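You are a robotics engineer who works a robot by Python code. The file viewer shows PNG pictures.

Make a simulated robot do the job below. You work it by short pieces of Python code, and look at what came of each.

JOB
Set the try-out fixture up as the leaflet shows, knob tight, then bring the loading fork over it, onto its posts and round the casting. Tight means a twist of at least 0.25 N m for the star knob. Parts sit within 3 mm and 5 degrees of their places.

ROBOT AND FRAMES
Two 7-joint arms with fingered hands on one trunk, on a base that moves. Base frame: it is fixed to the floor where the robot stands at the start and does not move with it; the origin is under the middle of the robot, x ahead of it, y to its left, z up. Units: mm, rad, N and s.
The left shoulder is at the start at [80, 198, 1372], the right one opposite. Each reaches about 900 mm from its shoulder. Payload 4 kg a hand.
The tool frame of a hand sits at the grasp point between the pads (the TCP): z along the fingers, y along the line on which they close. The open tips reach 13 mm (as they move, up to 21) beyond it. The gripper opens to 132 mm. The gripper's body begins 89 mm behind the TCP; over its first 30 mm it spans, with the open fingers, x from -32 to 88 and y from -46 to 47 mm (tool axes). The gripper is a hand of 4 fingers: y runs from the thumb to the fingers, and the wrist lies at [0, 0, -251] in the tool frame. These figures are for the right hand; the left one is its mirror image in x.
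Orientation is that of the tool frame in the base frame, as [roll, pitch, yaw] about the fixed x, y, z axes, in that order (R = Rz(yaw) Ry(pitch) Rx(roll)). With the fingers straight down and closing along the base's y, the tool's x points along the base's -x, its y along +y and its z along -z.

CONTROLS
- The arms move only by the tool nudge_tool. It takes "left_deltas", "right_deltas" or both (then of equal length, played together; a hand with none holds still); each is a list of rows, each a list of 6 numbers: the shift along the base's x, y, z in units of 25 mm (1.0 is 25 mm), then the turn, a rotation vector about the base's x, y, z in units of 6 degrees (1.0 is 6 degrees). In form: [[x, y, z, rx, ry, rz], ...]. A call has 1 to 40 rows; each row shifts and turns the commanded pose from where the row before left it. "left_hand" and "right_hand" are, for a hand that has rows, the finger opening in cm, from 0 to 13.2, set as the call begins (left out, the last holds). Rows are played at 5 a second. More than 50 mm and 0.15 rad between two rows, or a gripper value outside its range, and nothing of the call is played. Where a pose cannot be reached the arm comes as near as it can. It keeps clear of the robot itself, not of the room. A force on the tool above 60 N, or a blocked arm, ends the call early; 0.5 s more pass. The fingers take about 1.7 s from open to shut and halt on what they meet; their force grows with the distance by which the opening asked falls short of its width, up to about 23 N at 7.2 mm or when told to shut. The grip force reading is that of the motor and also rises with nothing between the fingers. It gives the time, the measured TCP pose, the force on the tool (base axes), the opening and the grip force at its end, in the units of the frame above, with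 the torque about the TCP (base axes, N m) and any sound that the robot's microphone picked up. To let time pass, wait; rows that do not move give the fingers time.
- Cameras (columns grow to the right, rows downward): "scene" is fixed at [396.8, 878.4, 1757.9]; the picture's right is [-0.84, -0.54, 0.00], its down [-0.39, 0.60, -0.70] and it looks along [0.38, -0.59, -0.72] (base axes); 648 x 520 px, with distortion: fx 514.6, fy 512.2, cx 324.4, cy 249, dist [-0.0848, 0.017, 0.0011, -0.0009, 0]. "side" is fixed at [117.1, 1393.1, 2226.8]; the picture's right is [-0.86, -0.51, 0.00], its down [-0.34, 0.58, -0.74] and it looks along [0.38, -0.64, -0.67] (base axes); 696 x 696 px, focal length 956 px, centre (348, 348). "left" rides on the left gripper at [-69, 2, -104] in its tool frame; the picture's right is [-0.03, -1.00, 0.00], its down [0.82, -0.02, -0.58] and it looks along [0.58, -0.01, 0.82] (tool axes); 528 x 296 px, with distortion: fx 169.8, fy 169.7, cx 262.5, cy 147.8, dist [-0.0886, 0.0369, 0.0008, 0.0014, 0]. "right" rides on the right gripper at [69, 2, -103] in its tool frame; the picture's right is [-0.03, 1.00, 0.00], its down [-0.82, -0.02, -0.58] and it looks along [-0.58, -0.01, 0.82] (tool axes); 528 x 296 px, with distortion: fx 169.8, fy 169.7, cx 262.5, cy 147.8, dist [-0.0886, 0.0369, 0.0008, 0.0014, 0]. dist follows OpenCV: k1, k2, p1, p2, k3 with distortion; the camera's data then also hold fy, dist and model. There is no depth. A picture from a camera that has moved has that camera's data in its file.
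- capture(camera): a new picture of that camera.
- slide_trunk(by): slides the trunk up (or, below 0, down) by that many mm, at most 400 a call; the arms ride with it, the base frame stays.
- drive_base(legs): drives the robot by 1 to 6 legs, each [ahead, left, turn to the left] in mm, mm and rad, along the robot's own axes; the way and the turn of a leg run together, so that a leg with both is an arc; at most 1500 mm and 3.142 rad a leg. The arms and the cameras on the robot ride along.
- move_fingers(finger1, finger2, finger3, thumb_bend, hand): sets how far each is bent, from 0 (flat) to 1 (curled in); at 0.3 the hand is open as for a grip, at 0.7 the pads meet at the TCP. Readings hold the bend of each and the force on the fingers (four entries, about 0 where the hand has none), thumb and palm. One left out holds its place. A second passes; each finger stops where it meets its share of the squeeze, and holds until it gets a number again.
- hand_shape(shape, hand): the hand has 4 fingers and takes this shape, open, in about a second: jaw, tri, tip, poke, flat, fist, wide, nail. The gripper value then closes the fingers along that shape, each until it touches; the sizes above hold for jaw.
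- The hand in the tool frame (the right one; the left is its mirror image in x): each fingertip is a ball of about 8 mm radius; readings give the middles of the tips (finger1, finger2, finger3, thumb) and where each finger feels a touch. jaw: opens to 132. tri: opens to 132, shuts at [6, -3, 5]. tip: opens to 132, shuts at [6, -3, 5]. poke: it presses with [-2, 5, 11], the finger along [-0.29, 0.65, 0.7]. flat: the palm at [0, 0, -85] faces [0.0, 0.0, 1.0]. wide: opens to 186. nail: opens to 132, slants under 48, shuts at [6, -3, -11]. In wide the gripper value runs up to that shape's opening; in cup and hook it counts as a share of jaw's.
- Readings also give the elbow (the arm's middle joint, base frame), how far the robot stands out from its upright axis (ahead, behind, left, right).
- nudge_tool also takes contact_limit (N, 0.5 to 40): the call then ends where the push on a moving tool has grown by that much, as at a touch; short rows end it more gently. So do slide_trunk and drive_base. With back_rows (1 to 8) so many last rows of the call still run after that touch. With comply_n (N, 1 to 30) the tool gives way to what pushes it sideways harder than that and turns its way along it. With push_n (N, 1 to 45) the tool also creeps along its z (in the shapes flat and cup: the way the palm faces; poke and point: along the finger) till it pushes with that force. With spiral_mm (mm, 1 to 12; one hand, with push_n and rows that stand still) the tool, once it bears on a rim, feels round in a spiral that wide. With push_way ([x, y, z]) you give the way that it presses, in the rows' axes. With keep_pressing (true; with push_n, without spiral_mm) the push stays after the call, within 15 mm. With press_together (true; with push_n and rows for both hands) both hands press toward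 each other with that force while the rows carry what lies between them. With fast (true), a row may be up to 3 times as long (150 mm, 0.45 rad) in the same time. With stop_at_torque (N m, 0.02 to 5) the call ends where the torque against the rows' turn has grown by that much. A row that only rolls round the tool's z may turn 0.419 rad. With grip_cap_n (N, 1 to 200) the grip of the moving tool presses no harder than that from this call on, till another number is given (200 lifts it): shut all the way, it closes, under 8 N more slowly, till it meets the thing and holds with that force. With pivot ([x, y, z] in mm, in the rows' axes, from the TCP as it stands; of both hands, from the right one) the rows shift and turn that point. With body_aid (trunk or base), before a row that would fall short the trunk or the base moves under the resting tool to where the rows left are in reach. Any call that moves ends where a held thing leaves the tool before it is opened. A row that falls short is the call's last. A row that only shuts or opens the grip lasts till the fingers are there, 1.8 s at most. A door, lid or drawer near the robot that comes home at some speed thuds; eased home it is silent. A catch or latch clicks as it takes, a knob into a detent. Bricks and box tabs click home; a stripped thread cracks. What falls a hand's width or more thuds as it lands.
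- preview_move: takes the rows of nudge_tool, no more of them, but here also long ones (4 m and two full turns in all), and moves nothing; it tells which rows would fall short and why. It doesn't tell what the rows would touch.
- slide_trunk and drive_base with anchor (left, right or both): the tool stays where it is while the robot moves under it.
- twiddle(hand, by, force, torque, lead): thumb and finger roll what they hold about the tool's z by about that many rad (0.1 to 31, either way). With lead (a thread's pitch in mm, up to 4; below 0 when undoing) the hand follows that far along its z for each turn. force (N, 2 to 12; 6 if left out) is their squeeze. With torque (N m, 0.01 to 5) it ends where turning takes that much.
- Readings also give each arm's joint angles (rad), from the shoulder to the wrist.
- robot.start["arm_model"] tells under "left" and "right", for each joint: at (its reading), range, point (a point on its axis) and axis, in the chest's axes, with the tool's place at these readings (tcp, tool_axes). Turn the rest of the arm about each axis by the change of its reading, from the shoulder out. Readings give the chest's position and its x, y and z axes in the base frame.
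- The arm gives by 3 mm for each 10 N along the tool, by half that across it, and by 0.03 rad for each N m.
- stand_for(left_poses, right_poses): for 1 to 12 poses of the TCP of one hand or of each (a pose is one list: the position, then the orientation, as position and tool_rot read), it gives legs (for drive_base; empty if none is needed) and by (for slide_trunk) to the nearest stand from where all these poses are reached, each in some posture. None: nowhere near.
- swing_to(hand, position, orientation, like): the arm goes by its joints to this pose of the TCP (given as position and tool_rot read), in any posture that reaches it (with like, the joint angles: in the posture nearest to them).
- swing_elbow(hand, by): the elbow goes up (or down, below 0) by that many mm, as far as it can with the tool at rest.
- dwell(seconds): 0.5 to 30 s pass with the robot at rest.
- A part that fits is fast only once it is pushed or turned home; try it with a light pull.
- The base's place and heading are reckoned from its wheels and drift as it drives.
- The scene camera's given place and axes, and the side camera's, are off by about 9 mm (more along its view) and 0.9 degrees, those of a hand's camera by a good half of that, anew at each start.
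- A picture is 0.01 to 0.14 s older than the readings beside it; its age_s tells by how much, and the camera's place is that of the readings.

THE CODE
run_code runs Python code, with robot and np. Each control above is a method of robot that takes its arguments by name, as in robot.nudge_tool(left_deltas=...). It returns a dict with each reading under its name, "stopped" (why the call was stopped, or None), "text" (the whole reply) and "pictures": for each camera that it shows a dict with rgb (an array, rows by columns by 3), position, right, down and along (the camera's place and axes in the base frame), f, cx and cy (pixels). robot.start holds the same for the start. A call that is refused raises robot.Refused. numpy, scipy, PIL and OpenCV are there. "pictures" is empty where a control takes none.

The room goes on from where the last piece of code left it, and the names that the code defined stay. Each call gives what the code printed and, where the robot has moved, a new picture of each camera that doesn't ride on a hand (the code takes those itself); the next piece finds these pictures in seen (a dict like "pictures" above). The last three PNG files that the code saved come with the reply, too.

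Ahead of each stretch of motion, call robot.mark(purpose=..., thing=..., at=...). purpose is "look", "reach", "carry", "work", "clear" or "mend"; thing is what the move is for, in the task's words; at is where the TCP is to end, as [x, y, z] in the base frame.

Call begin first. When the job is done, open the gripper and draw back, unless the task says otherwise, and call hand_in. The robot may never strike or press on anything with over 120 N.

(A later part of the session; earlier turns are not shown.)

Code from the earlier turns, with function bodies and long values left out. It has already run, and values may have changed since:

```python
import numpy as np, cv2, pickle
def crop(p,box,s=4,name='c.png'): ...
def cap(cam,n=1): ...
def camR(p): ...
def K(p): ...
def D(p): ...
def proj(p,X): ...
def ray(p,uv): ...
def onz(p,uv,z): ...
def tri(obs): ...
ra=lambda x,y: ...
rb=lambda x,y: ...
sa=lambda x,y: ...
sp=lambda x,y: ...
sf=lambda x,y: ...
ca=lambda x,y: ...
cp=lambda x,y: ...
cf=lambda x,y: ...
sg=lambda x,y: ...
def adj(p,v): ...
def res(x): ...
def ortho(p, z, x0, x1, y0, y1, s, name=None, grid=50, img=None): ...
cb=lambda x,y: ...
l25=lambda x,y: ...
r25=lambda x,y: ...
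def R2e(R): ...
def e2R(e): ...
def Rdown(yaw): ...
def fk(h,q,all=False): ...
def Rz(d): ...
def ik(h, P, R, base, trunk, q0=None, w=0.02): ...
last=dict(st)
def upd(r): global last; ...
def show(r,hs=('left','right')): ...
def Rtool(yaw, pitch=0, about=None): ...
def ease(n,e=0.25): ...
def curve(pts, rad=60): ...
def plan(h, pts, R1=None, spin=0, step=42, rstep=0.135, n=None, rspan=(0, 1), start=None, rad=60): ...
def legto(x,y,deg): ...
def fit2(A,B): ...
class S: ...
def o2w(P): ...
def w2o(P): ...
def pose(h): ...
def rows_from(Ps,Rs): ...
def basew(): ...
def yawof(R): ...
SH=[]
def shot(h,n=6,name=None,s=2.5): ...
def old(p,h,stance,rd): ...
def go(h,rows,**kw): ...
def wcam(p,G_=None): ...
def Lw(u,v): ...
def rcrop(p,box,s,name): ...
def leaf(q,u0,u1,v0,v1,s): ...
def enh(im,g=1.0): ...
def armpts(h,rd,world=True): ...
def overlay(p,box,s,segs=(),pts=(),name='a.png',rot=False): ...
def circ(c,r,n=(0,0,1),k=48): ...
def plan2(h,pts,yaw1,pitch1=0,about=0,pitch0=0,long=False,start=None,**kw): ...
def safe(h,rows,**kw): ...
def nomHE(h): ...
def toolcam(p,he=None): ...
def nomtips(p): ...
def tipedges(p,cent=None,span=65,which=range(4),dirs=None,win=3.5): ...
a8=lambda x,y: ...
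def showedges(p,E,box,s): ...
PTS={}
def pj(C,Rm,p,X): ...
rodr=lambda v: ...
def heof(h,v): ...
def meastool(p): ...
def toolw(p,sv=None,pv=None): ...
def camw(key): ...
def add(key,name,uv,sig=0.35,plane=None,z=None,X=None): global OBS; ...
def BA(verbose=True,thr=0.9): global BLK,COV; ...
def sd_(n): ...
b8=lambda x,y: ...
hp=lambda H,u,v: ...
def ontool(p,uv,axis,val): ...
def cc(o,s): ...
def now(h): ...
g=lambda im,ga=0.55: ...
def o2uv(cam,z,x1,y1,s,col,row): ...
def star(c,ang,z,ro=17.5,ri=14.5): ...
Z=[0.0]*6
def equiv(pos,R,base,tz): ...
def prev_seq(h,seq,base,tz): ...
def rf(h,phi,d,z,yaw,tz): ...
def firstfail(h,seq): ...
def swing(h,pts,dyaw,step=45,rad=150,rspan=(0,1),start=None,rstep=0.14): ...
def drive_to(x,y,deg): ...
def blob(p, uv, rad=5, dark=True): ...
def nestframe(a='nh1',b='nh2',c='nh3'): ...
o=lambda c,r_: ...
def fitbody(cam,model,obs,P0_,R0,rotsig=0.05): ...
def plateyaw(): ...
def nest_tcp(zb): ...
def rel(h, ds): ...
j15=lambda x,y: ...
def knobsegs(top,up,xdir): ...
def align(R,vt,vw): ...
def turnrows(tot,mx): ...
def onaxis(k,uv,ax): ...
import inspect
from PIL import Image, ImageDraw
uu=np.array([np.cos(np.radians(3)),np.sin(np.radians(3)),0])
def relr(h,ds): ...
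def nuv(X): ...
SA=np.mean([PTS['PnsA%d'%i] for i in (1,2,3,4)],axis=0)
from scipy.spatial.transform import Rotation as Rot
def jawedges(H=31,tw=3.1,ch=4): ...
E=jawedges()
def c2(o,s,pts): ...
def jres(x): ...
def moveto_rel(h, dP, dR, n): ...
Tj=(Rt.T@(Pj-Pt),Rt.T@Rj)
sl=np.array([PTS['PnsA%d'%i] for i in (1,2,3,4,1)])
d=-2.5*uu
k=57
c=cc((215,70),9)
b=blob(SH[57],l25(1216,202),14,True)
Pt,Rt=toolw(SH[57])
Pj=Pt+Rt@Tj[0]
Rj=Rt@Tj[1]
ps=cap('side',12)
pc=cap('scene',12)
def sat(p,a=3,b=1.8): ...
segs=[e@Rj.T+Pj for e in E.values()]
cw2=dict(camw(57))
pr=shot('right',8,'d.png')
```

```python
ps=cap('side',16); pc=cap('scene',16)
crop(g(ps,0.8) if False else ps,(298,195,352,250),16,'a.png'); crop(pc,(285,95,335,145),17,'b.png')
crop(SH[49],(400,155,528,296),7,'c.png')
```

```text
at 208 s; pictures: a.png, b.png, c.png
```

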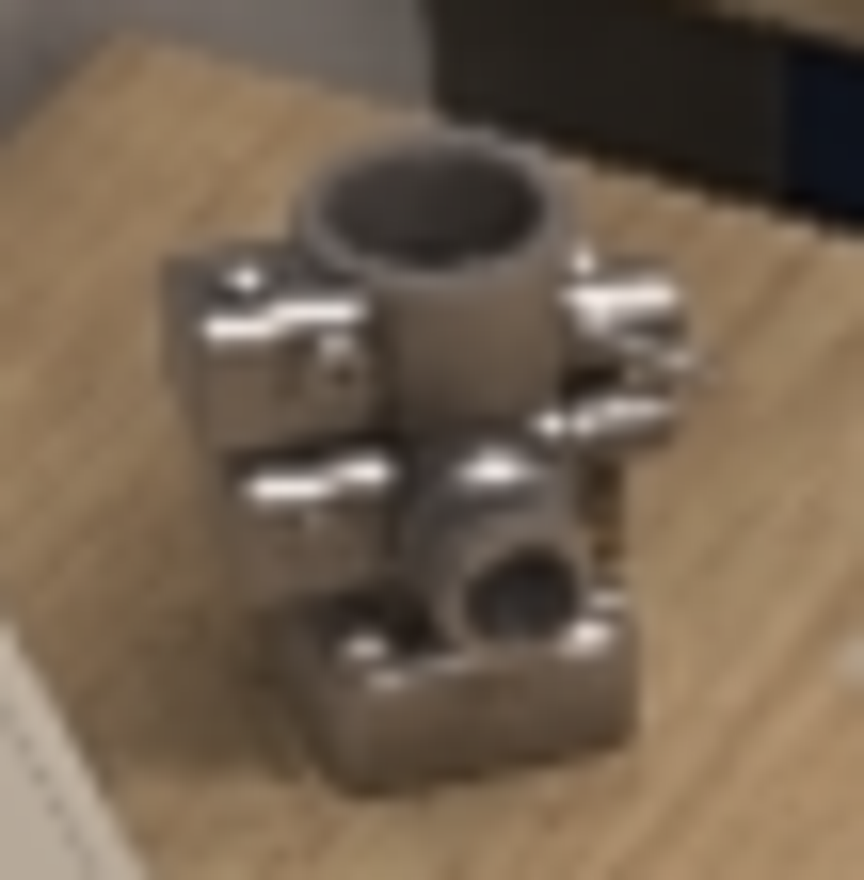

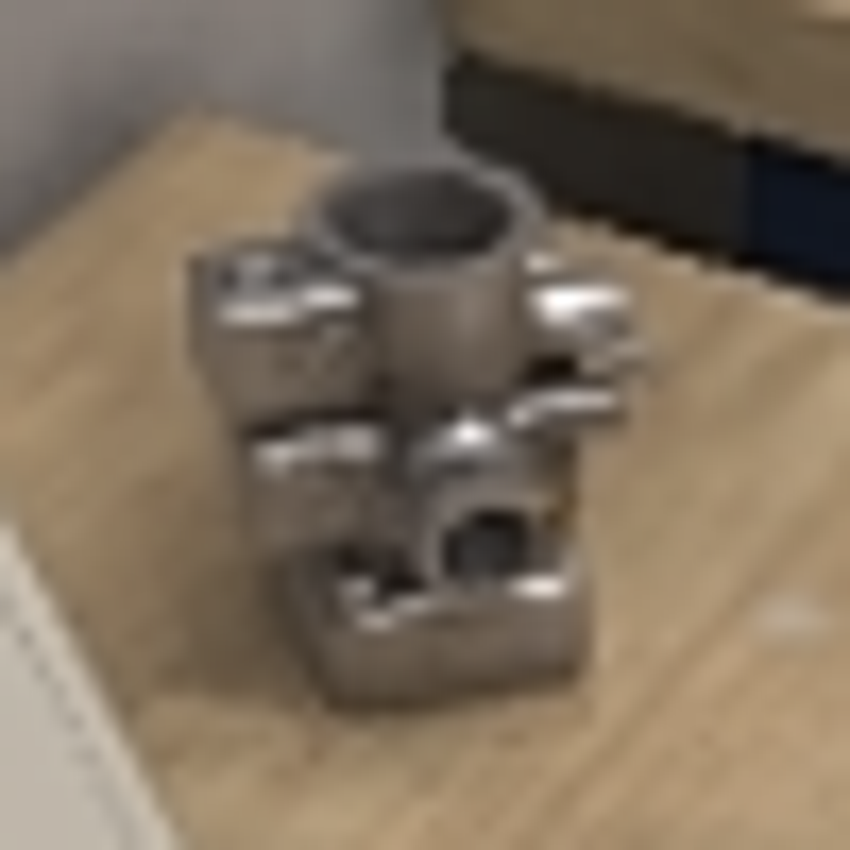

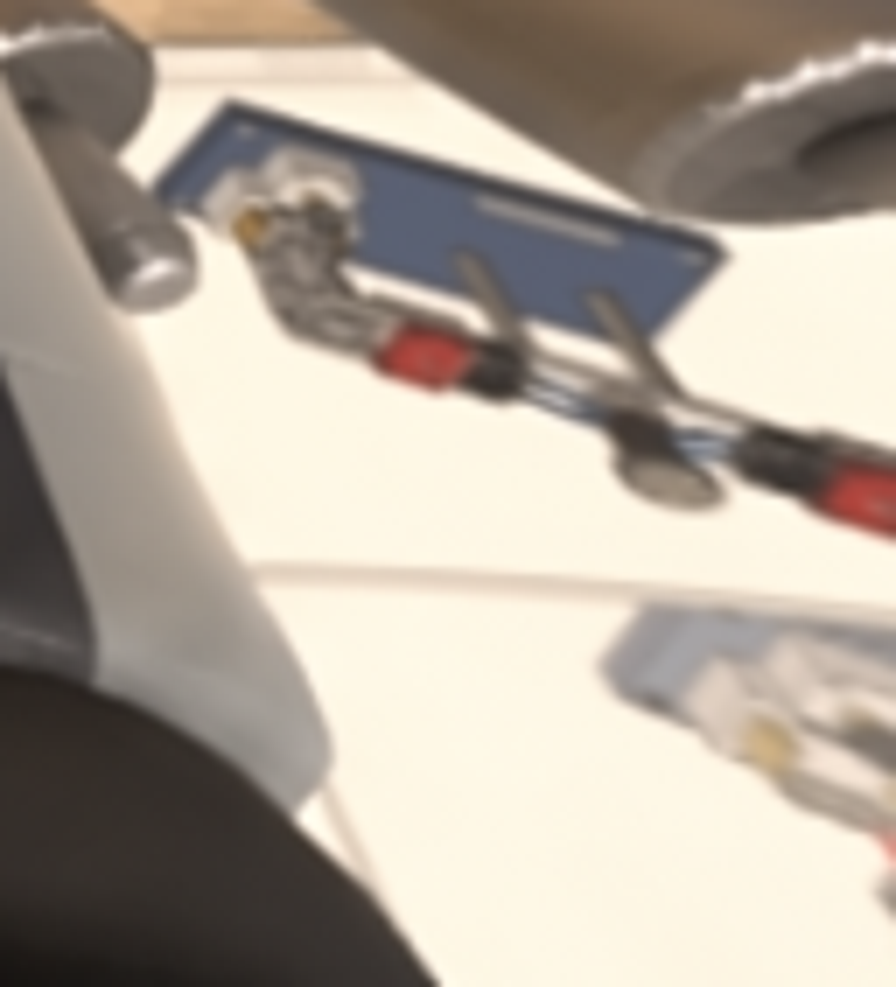

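```python
qa=cc((298,195),16); qb=cc((285,95),17)
cs=camw('side'); cn=camw('scene')
A=np.array([onz(cs,qa(*u),839.7)[0] for u in [(335,790),(370,797),(615,752),(636,735),(272,640)]]); print(A.round(1))
B=np.array([onz(cn,qb(*u),839.7)[0] for u in [(330,700),(360,712),(570,682),(590,665)]]); print(B.round(1))
print(np.degrees(np.arctan2(*(A[2]-A[1])[1::-1])),np.degrees(np.arctan2(*(B[2]-B[1])[1::-1])))
for zz in (928,933,938):
    T=np.array([onz(cs,qa(*u),zz)[0] for u in [(298,210),(568,205),(433,130),(433,282),(433,207)]]); print(zz,T.round(1).tolist(),np.linalg.norm(T[0]-T[1]))
print(PTS['ctop'])
print(last['chest position'], basew())
print([n for n in ('ik','fk','armpts','swing','drive_to','Rtool','plan2') if n in globals()])
```

```text
[[1175.4 -250.4  839.7]
 [1169.7 -251.5  839.7]
 [1143.  -281.1  839.7]
 [1142.6 -286.7  839.7]
 [1205.3 -279.8  839.7]]
[[1178.1 -253.2  839.7]
 [1171.2 -252.9  839.7]
 [1143.8 -282.1  839.7]
 [1143.7 -288.9  839.7]]
-132.0778278056898 -133.26235708952456
928 [[1193.4, -272.4, 928.0], [1158.4, -294.5, 928.0], [1187.2, -301.8, 928.0], [1165.2, -266.0, 928.0], [1176.0, -283.6, 928.0]] 41.332825109272235
933 [[1189.3, -266.0, 933.0], [1154.4, -288.0, 933.0], [1183.1, -295.3, 933.0], [1161.2, -259.6, 933.0], [1171.9, -277.1, 933.0]] 41.173622028622084
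938 [[1185.1, -259.6, 938.0], [1150.4, -281.5, 938.0], [1179.0, -288.8, 938.0], [1157.2, -253.2, 938.0], [1167.9, -270.7, 938.0]] 41.01441894797149
[1171.2  -277.55  932.83]
[304.0, -163.3, 1425.2] (np.float64(332.3333625232448), np.float64(-173.96848258216713), np.float64(59.35978296630581))
['ik', 'fk', 'armpts', 'swing', 'drive_to', 'Rtool', 'plan2']
at 208 s; pictures: none, as the robot has not moved
```

```python
P0,R0=pose('right')
robot.mark(purpose='clear',thing='second brass jaw',at=list(map(float,w2o(P0+[0,0,36]))))
rows=rel('right',[[0,0,2.5],[0,0,1],[0,0,1],[0,0,6],[0,0,12],[0,0,14]])
CT=np.array([1171.2,-277.5,932.8])
pts=[np.array([860,-130,1010.]),np.array([CT[0],CT[1],1165.])]
rows2=plan('right',pts,R1=Rdown(47.4),start=(P0+[0,0,36.5],R0),step=42,rad=60)
print(len(rows2))
print(robot.preview_move(right_deltas=[list(map(float,x)) for x in rows+rows2])['text'])
r=go('right',rows,right_hand=3.0)
pr=shot('right',6,'a.png')
```

```text
17
every row is in reach
right fingertips at the last pose, as now bent (base frame): [[1128.0, -260.0, 1161.0], [1147.0, -228.0, 1159.0], [1164.0, -243.0, 1158.0], [1137.0, -268.0, 1160.0]]
stopped: None | clock 209.6
right pos [730.1  42.7 935.5] rot [-177.85    3.9   174.69] F [0.6, -0.2, 0.4] T [-0.03, 0.0, 0.01] w 29.3 g 0.2
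   q [0.173, -0.169, 0.253, 1.906, 1.974, 2.621, 1.438] elbow [529.1, -174.8, 1093.2]
base [303.3, -167.5, 1.061] chest [304.2, -163.5, 1425.1]
TEXT: right joints allow a turn about the tool's z of: [1.571, -4.712]
world [764.25  25.51 935.5 ] yaw -6.74 z-axis [0.063, -0.0453, -0.997]
shot 59
at 210 s; pictures: scene, side, a.png
```

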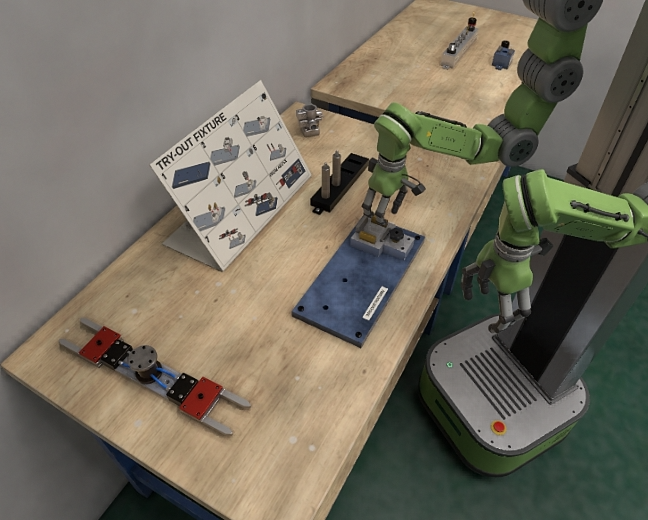

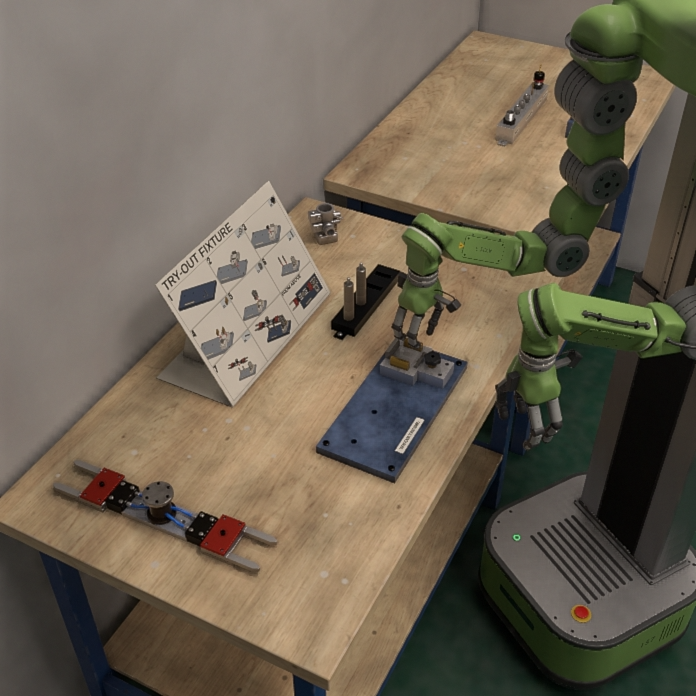

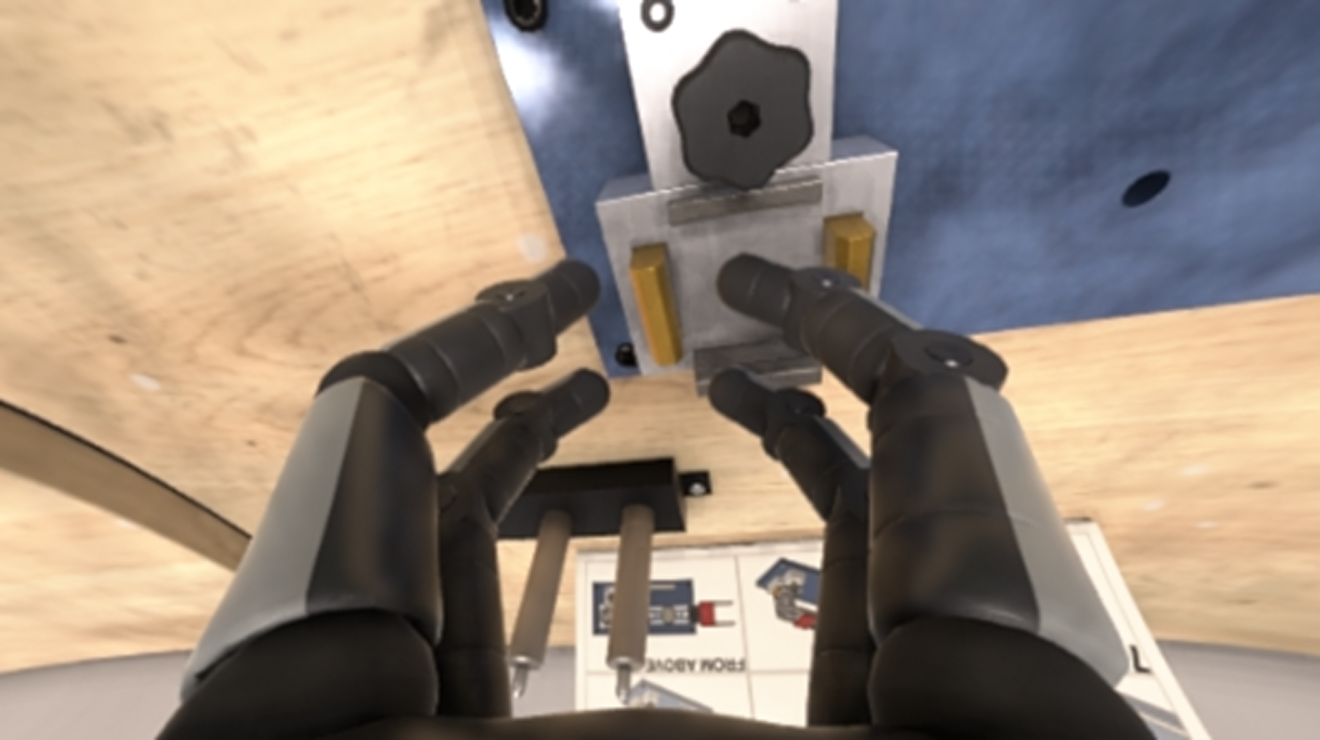

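```python
crop(SH[59],(230,60,370,165),7,'c.png')
P0,R0=pose('right')
rows2=plan('right',pts,R1=Rdown(47.4),step=42,rad=60)
robot.mark(purpose='reach',thing='casting',at=list(map(float,w2o(np.array([CT[0],CT[1],926.])))))
r=safe('right',rows2,right_hand=5.4)
if r['stopped'] is None:
    r=robot.slide_trunk(by=-172); upd(r); print(r['stopped'],pose('right'),last['chest position'],last['right_elbow'],pose('left')[0])
pr=shot('right',8,'a.png')
crop(pr,(205,40,345,180),6,'b.png')
```

```text
17 rows
stopped: None | clock 214.1
right pos [1144.7 -249.9 1163.5] rot [-179.85    0.06 -131.49] F [-0.2, -0.5, -1.2] T [-0.01, 0.01, 0.01] w 53.0 g 0.1
   q [1.155, 1.14, 0.337, 0.326, 2.327, 2.26, -0.187] elbow [838.7, -221.2, 1383.1]
base [303.3, -167.5, 1.061] chest [307.1, -164.9, 1434.0]
TEXT: right joints allow a turn about the tool's z of: [3.316, -2.793]
world [1171.41 -277.36 1163.5 ] yaw 47.08 z-axis [0.0026, -0.001, -1.0]
None (array([1169.63, -276.61,  995.1 ]), array([[-0.68, -0.73,  0.  ],
       [-0.73,  0.68,  0.  ],
       [-0.  , -0.  , -1.  ]])) [306.6, -165.7, 1264.1] [834.5, -221.8, 1209.6] [440.64 249.36 861.2 ]
shot 60
at 217 s; pictures: scene, side, c.png, a.png, b.png
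```

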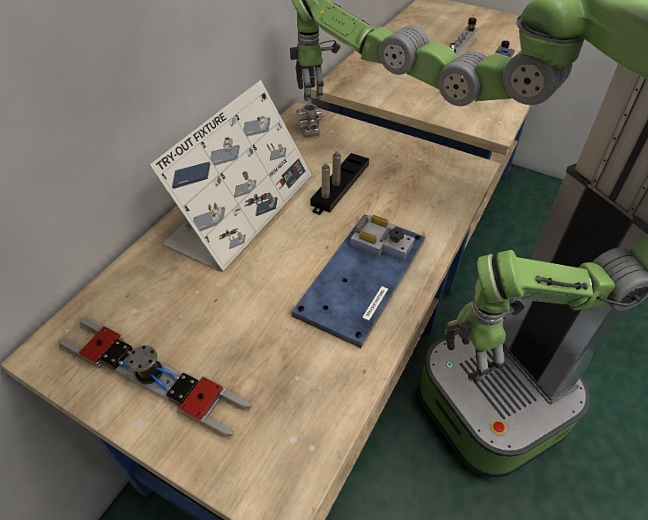

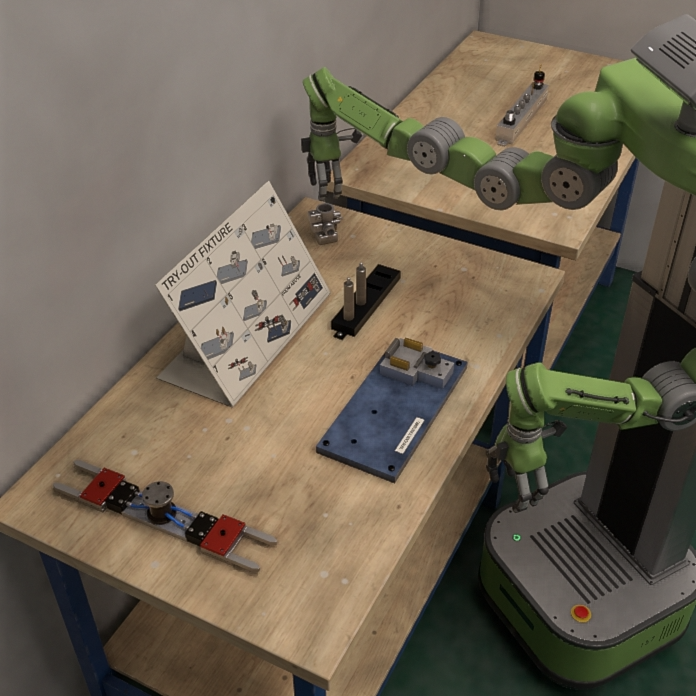

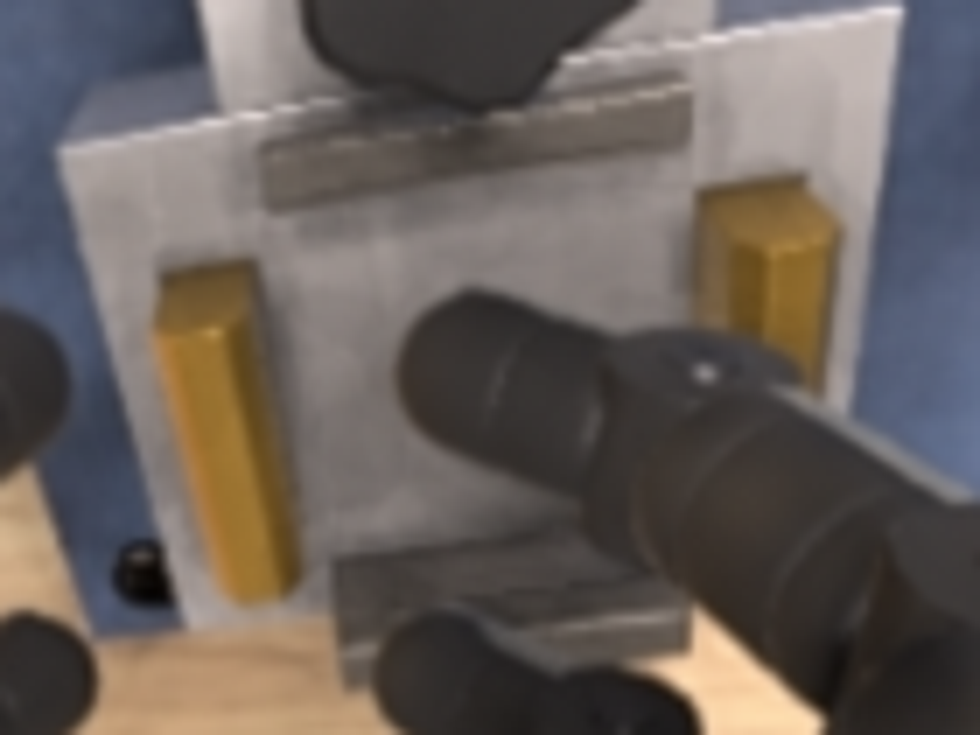

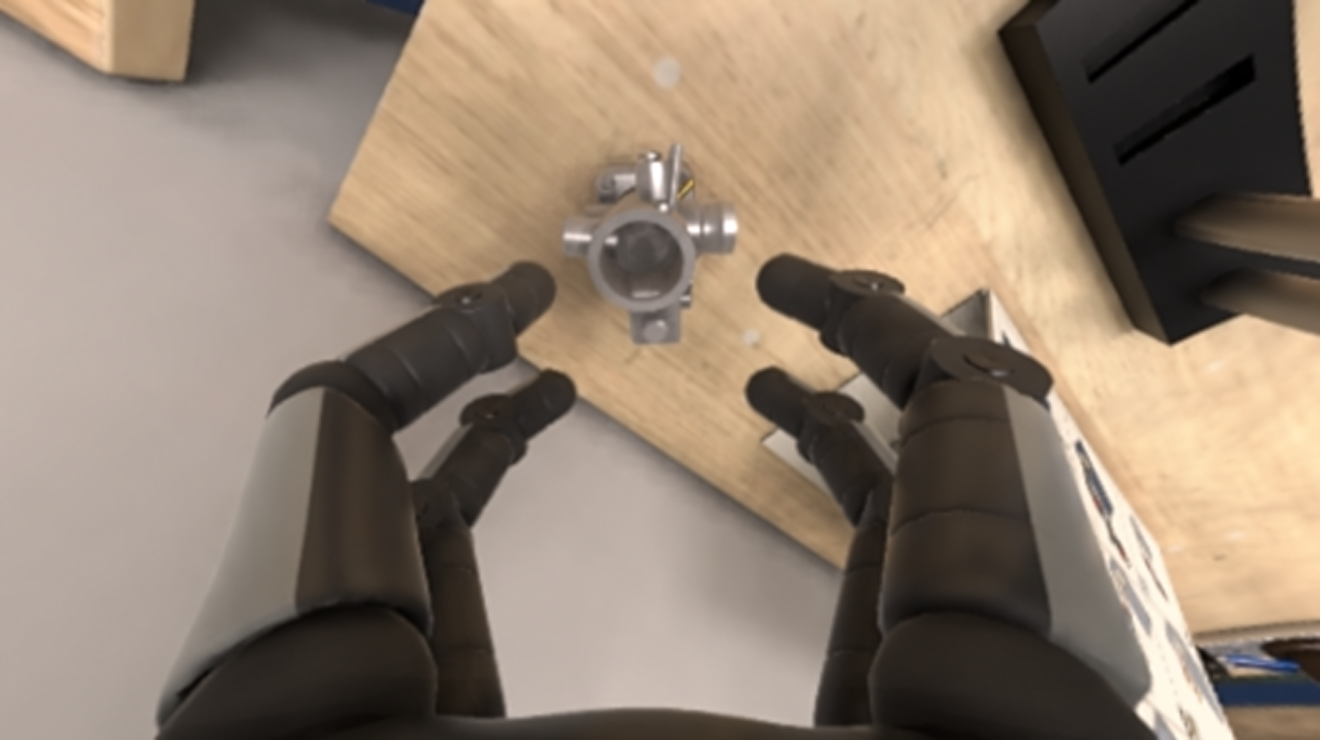

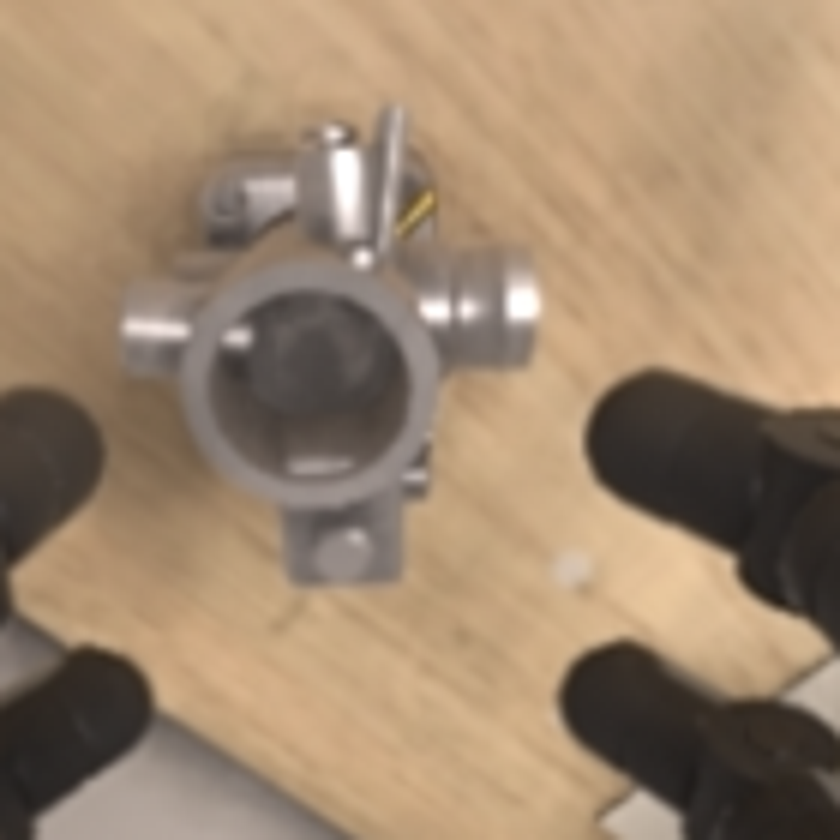

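```python
import cv2
L0,L1,L2,L3=[PTS['L%d'%i] for i in range(4)]
def leaf(cam,img,a0,a1,b0,b1,W):
    H=int(W*(b1-b0)*302/((a1-a0)*420))
    a,b=np.meshgrid(np.linspace(a0,a1,W),np.linspace(b0,b1,H))
    X=(L0*(1-a[...,None])+L1*a[...,None])*(1-b[...,None])+(L3*(1-a[...,None])+L2*a[...,None])*b[...,None]
    q=proj(cam,X.reshape(-1,3)).reshape(H,W,2).astype(np.float32)
    return cv2.remap(np.asarray(img).astype(np.uint8),q[...,0],q[...,1],cv2.INTER_CUBIC)
for nm,(a,b) in {'p5':(0.5,0.55),'above':(0.84,0.85),'p8':(0.5,0.85),'p6':(0.84,0.55)}.items():
    X=(L0*(1-a)+L1*a)*(1-b)+(L3*(1-a)+L2*a)*b
    out=[]
    for k in range(len(SH)):
        try: cw=camw(k)
        except Exception as e: continue
        d=X-np.array(cw['position'])
        if d@np.array(cw['along'])/np.linalg.norm(d)<0.45: continue
        q=proj(cw,np.array([X,X+(L1-L0)/420*10,X+(L3-L0)/302*10]))
        if not(0<q[0,0]<528 and 0<q[0,1]<296): continue
        ar=abs(np.cross(q[1]-q[0],q[2]-q[0]))**.5/10
        out.append((round(ar,2),k,q[0].round().tolist()))
    print(nm,sorted(out,reverse=True)[:14])
```

```text
p5 [(np.float64(1.04), 5, [291.0, 131.0]), (np.float64(0.73), 4, [282.0, 118.0]), (np.float64(0.6), 59, [337.0, 291.0]), (np.float64(0.59), 26, [371.0, 288.0]), (np.float64(0.58), 13, [128.0, 238.0]), (np.float64(0.3), 60, [448.0, 246.0])]
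above [(np.float64(1.38), 5, [123.0, 21.0]), (np.float64(0.9), 42, [403.0, 224.0]), (np.float64(0.9), 40, [402.0, 222.0]), (np.float64(0.89), 41, [402.0, 222.0]), (np.float64(0.88), 51, [358.0, 224.0]), (np.float64(0.88), 50, [359.0, 223.0]), (np.float64(0.82), 4, [171.0, 46.0]), (np.float64(0.8), 15, [30.0, 218.0]), (np.float64(0.74), 49, [354.0, 194.0]), (np.float64(0.7), 39, [379.0, 188.0]), (np.float64(0.7), 24, [379.0, 187.0]), (np.float64(0.63), 13, [96.0, 155.0]), (np.float64(0.6), 20, [210.0, 286.0]), (np.float64(0.56), 47, [194.0, 265.0])]
p8 [(np.float64(1.32), 5, [297.0, 23.0]), (np.float64(1.02), 50, [489.0, 225.0]), (np.float64(1.01), 51, [487.0, 225.0]), (np.float64(0.84), 4, [285.0, 46.0]), (np.float64(0.79), 39, [485.0, 187.0]), (np.float64(0.79), 24, [486.0, 187.0]), (np.float64(0.78), 37, [87.0, 241.0]), (np.float64(0.77), 49, [459.0, 193.0]), (np.float64(0.62), 20, [289.0, 288.0]), (np.float64(0.57), 58, [332.0, 255.0]), (np.float64(0.57), 47, [269.0, 267.0]), (np.float64(0.56), 48, [269.0, 266.0]), (np.float64(0.55), 57, [330.0, 250.0]), (np.float64(0.55), 56, [329.0, 248.0])]
p6 [(np.float64(0.98), 5, [145.0, 128.0]), (np.float64(0.97), 49, [373.0, 276.0]), (np.float64(0.97), 13, [34.0, 201.0]), (np.float64(0.95), 39, [403.0, 265.0]), (np.float64(0.95), 24, [404.0, 265.0]), (np.float64(0.71), 12, [499.0, 213.0]), (np.float64(0.7), 4, [180.0, 117.0]), (np.float64(0.54), 59, [261.0, 290.0]), (np.float64(0.47), 26, [300.0, 289.0]), (np.float64(0.38), 60, [416.0, 212.0])]
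at 217 s; pictures: none, as the robot has not moved
```

```python
cw=camw(5)
Image.fromarray(leaf(cw,SH[5]['rgb'],0.34,1.0,0.38,1.0,1300)).save('a.png')
Image.fromarray(leaf(cw,SH[5]['rgb'],0.38,0.66,0.42,0.70,1000)).save('b.png')
Image.fromarray(leaf(cw,SH[5]['rgb'],0.68,0.99,0.74,0.98,1200)).save('c.png')
```

```text
at 217 s; pictures: a.png, b.png, c.png
```

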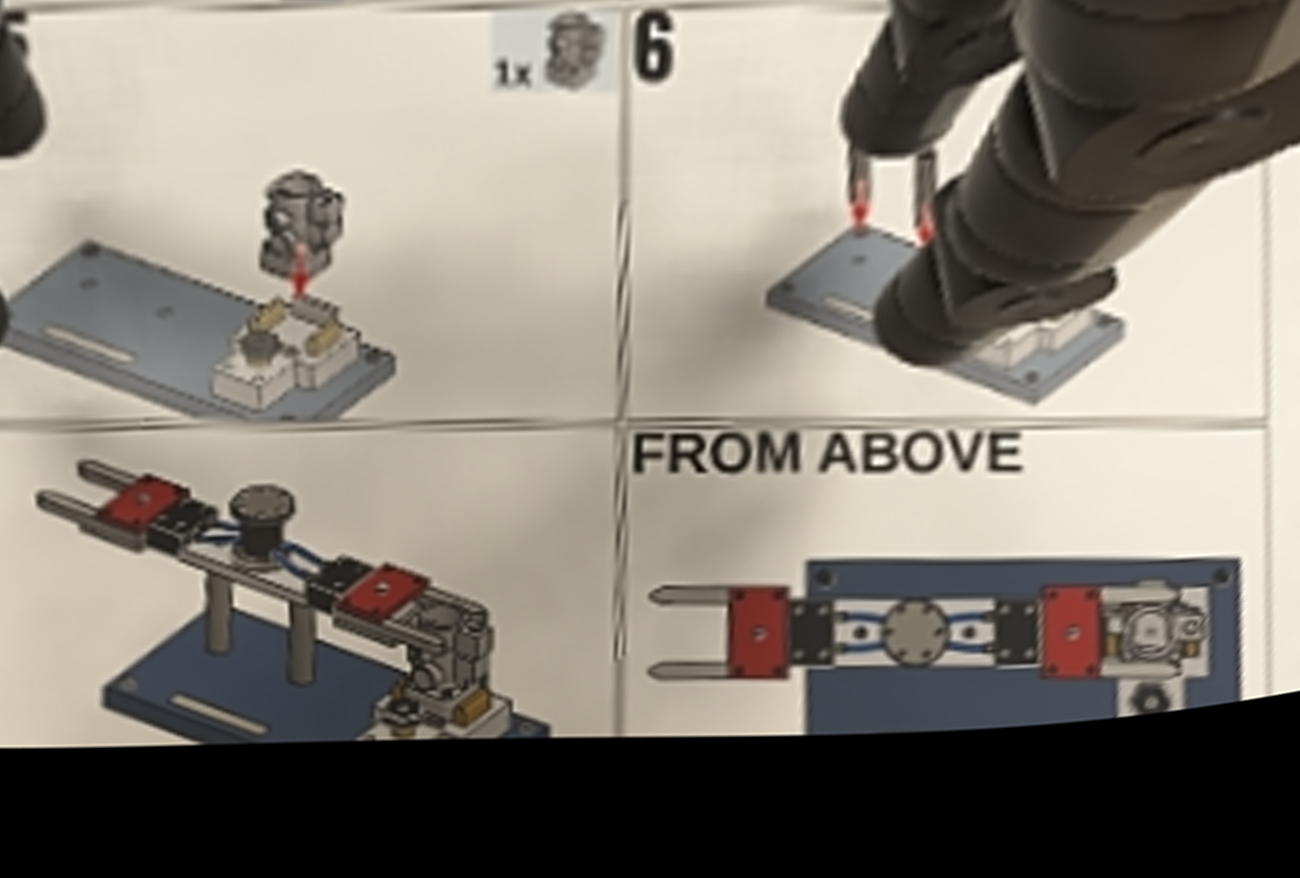

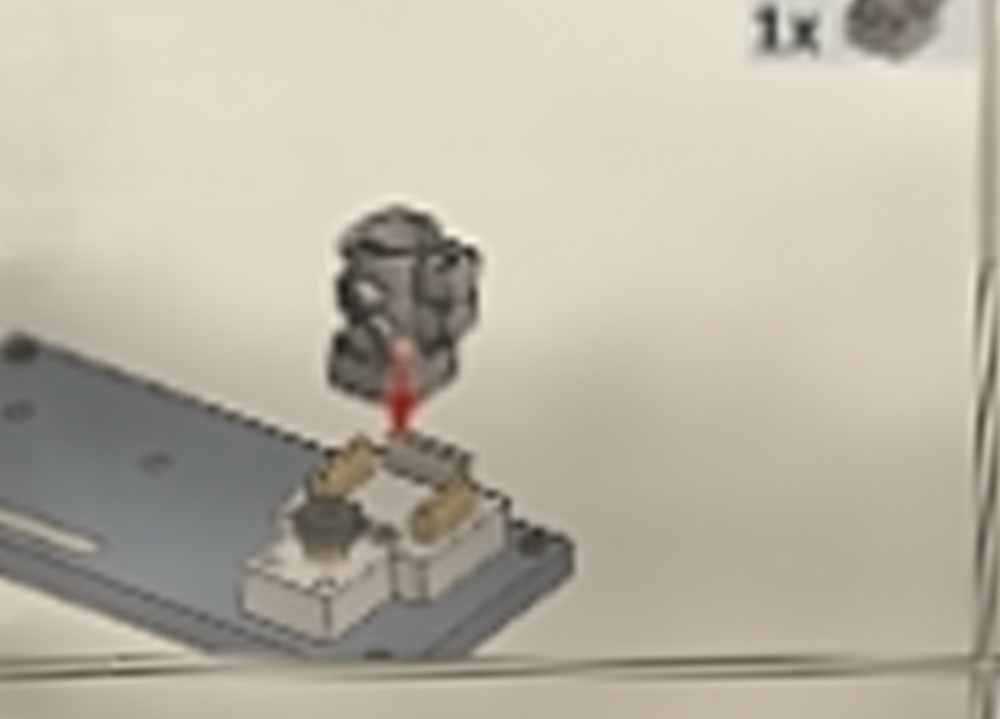

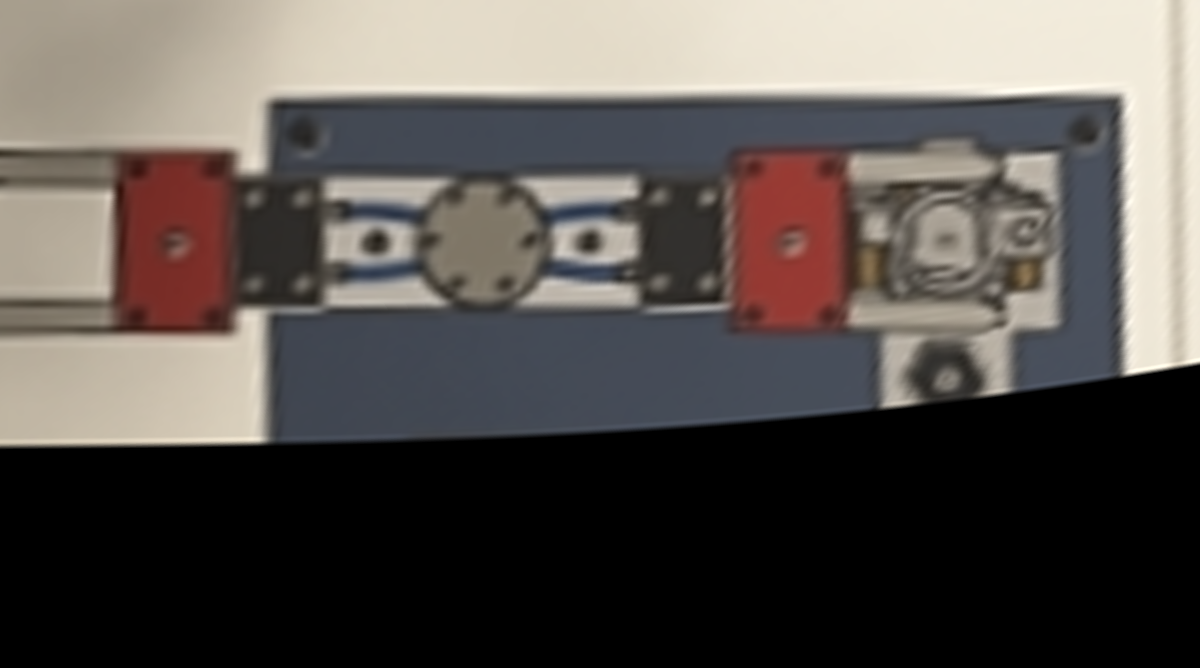

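```python
Image.fromarray(leaf(cw,SH[5]['rgb'],0.87,0.98,0.80,0.93,900)).save('a.png')
Image.fromarray(leaf(cw,SH[5]['rgb'],0.50,0.63,0.78,0.93,950)).save('b.png')
pr=shot('right',16)
cw6=dict(camw(len(SH)-1)); cw6['rgb']=pr['rgb']
# top view, laid as in the leaflet with the large port up
def topview(cam,ctr,head,z,half=60,W=900):
    a,b=np.meshgrid(np.linspace(-half,half,W),np.linspace(half,-half,W))
    up_=np.array([np.cos(np.radians(head)),np.sin(np.radians(head)),0]); rt=np.array([up_[1],-up_[0],0])
    X=np.array([ctr[0],ctr[1],z])+a[...,None]*rt+b[...,None]*up_
    q=proj(cam,X.reshape(-1,3)).reshape(W,W,2).astype(np.float32)
    return cv2.remap(np.asarray(cam['rgb']).astype(np.uint8),q[...,0],q[...,1],cv2.INTER_CUBIC)
Image.fromarray(topview(cw6,CT,137.4,915)).save('c.png')
```

```text
shot 61
at 217 s; pictures: a.png, b.png, c.png
```

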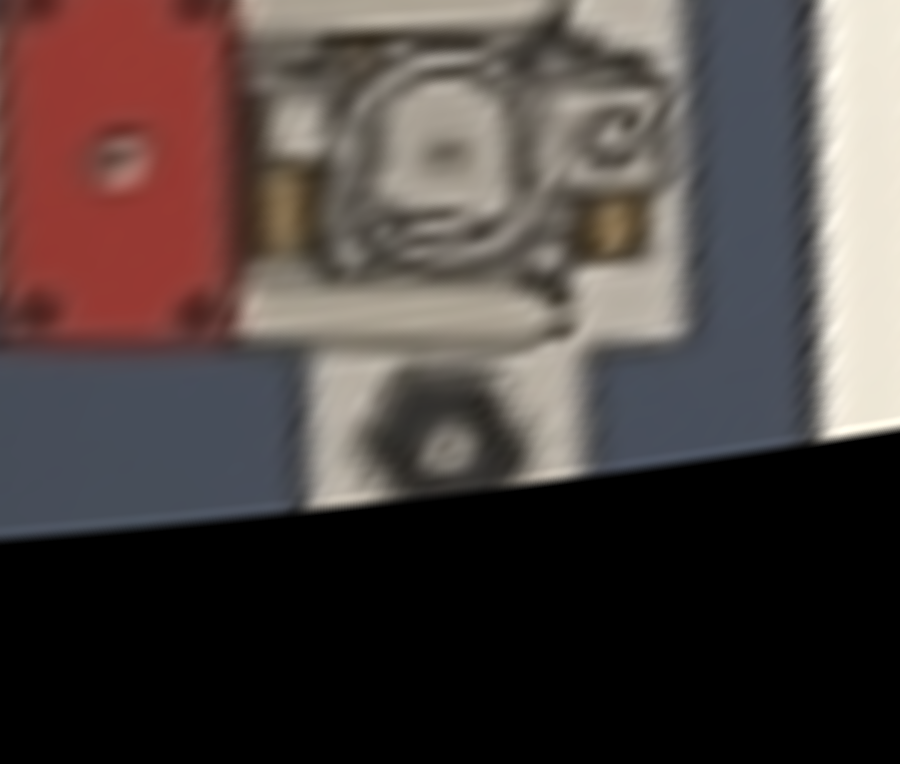

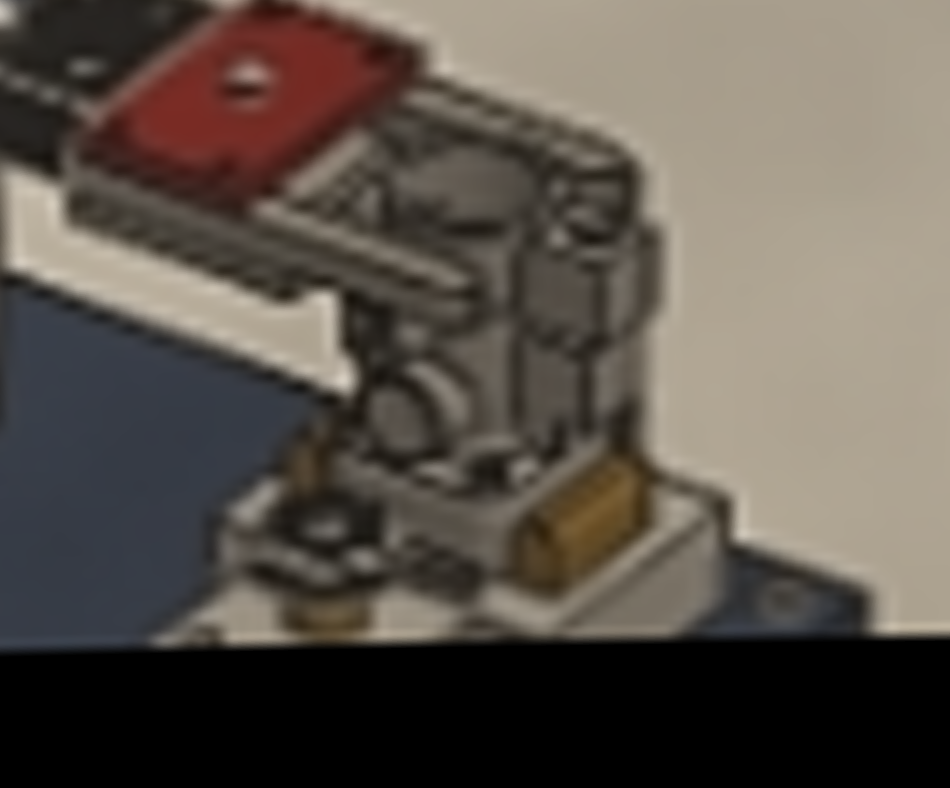

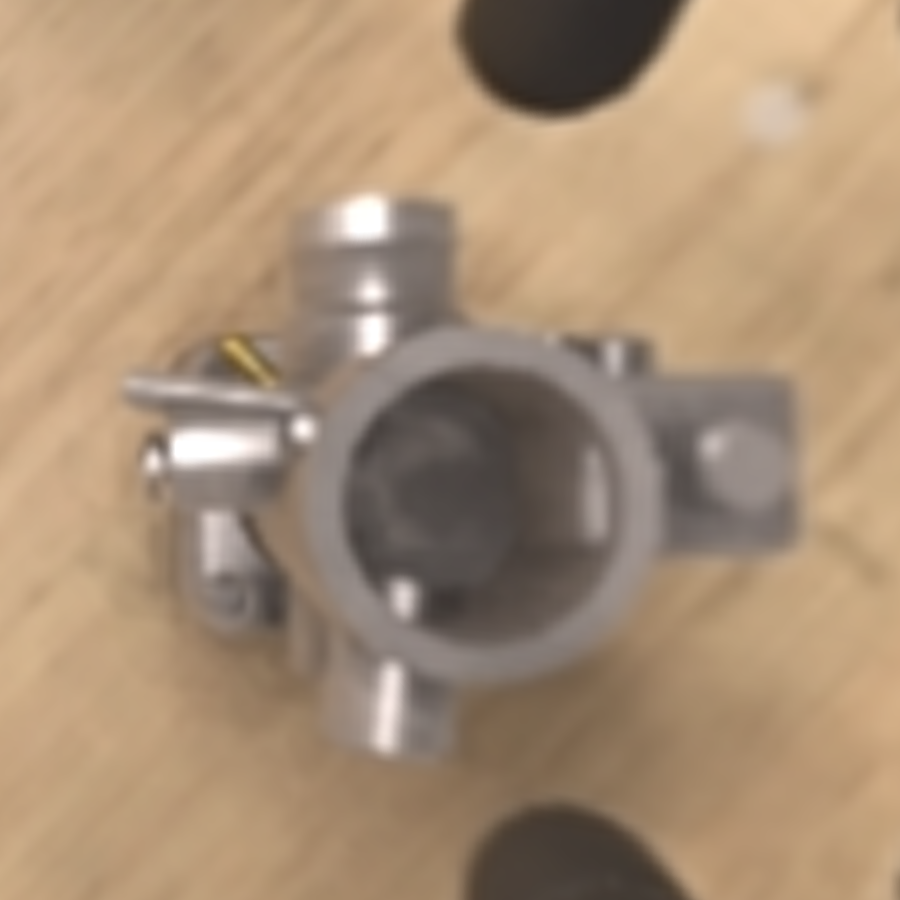

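```python
k=61; c=cc((205,40),6)
add(k,'s13',blob(pr,l25(667,72),8,False),0.6); add(k,'L2',l25(988,290),0.8)
BA(False)
Pt,Rt=toolw(SH[61]); print(Pt,yawof(Rt),pose('right')[0])
cw6=dict(camw(61)); cw6['rgb']=pr['rgb']
rim=[(183,385),(438,378),(312,260),(310,506),(222,293),(402,293),(222,470),(400,468)]
def fitc(X):
    A=np.c_[2*X[:,0],2*X[:,1],np.ones(len(X))]; s=np.linalg.lstsq(A,(X[:,:2]**2).sum(1),rcond=None)[0]; return s[:2],np.sqrt(s[2]+s[0]**2+s[1]**2)
for zz in (928,931,934,937):
    X=onz(cw6,[c(*u) for u in rim],zz); T=onz(cs,qa(433,207),zz)[0]
    print(zz,fitc(X),T[:2].round(1))
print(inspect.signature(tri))
def tri2(cams,uvs):
    A=np.zeros((3,3)); b=np.zeros(3); L=[]
    for cam,uv in zip(cams,uvs):
        o=np.array(cam['position'],float); d=onz(cam,uv,800)[0]-o; d/=np.linalg.norm(d)
        M=np.eye(3)-np.outer(d,d); A+=M; b+=M@o; L.append((o,M))
    X=np.linalg.solve(A,b); return X,max(np.linalg.norm(M@(X-o)) for o,M in L)
for nm,a,b in [('ctr',(310,383),(433,207)),('lever ball',(362,258),(583,262)),('lever tip',(398,108),(700,365)),('boss',(345,185),(620,297)),('blk circ',(343,550),(245,280)),('blk corner',(287,583),(165,262)),('blk corner2',(404,581),(200,330)),('port end',(538,305),(520,590)),('pin',(420,480),(340,365))]:
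    X,e=tri2([cw6,cs],[c(*a),qa(*b)]); print(nm,X.round(1),round(e,1),(Rt.T@(X-Pt)).round(1))
```

```text
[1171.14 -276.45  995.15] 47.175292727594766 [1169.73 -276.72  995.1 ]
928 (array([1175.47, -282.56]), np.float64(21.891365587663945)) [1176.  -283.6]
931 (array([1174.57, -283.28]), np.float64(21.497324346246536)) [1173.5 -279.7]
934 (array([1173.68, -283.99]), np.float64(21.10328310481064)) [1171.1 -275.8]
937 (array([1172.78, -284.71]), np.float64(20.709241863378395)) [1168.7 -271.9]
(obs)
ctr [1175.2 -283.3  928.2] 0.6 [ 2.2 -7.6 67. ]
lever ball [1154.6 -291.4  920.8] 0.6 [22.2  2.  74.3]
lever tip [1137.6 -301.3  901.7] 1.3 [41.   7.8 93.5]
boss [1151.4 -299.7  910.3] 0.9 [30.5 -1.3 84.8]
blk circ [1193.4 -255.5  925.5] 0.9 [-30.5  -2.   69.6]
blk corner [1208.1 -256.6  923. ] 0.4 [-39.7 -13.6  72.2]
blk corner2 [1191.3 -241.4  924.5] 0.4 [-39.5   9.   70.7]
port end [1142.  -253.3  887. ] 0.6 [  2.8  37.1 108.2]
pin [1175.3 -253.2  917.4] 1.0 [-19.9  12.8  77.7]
at 217 s; pictures: none, as the robot has not moved
```

```python
CT=np.array([1175.3,-282.9,928.3])
hd=np.radians(-5); ax=np.array([np.sin(hd),-np.cos(hd),0])   # leaning the fingers outward
Rg=Rot.from_rotvec(ax*np.radians(2.6)).as_matrix()@Rdown(55.0)
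print(Rg[:,2])
Pg=np.array([CT[0],CT[1],915.])-Rg@np.array([17.3,0,5]); print(Pg)
Pt,Rt=now('right')
dP=Pg-Pt; dz=dP[2]; dP[2]=-8
rows=moveto_rel('right',dP,Rg@Rt.T,5)
robot.mark(purpose='reach',thing='casting',at=list(map(float,w2o(Pg))))
r=safe('right',rows,right_hand=6.0)
pr=shot('right',6,'a.png')
P1,R1=pose('right'); print(P1-pose('right')[0], P1,Pg)
```

```text
[ 0.05 -0.   -1.  ]
[1184.99 -268.71  920.39]
5 rows
stopped: None | clock 218.0
right pos [1157.5 -241.7  985.6] rot [-177.73    1.43 -123.64] F [-0.2, -0.3, 1.2] T [-0.01, 0.0, 0.03] w 59.6 g 0.1
   q [1.141, 1.143, 0.278, 0.379, 2.381, 2.178, -0.255] elbow [837.5, -216.9, 1206.4]
base [303.3, -167.5, 1.061] chest [306.7, -165.6, 1264.2]
TEXT: right joints allow a turn about the tool's z of: [3.316, -2.793]
world [1184.51 -269.58  985.6 ] yaw 54.93 z-axis [0.0467, -0.0023, -0.9989]
shot 62
[0. 0. 0.] [1184.51 -269.58  985.6 ] [1184.99 -268.71  920.39]
at 218 s; pictures: scene, side, a.png
```

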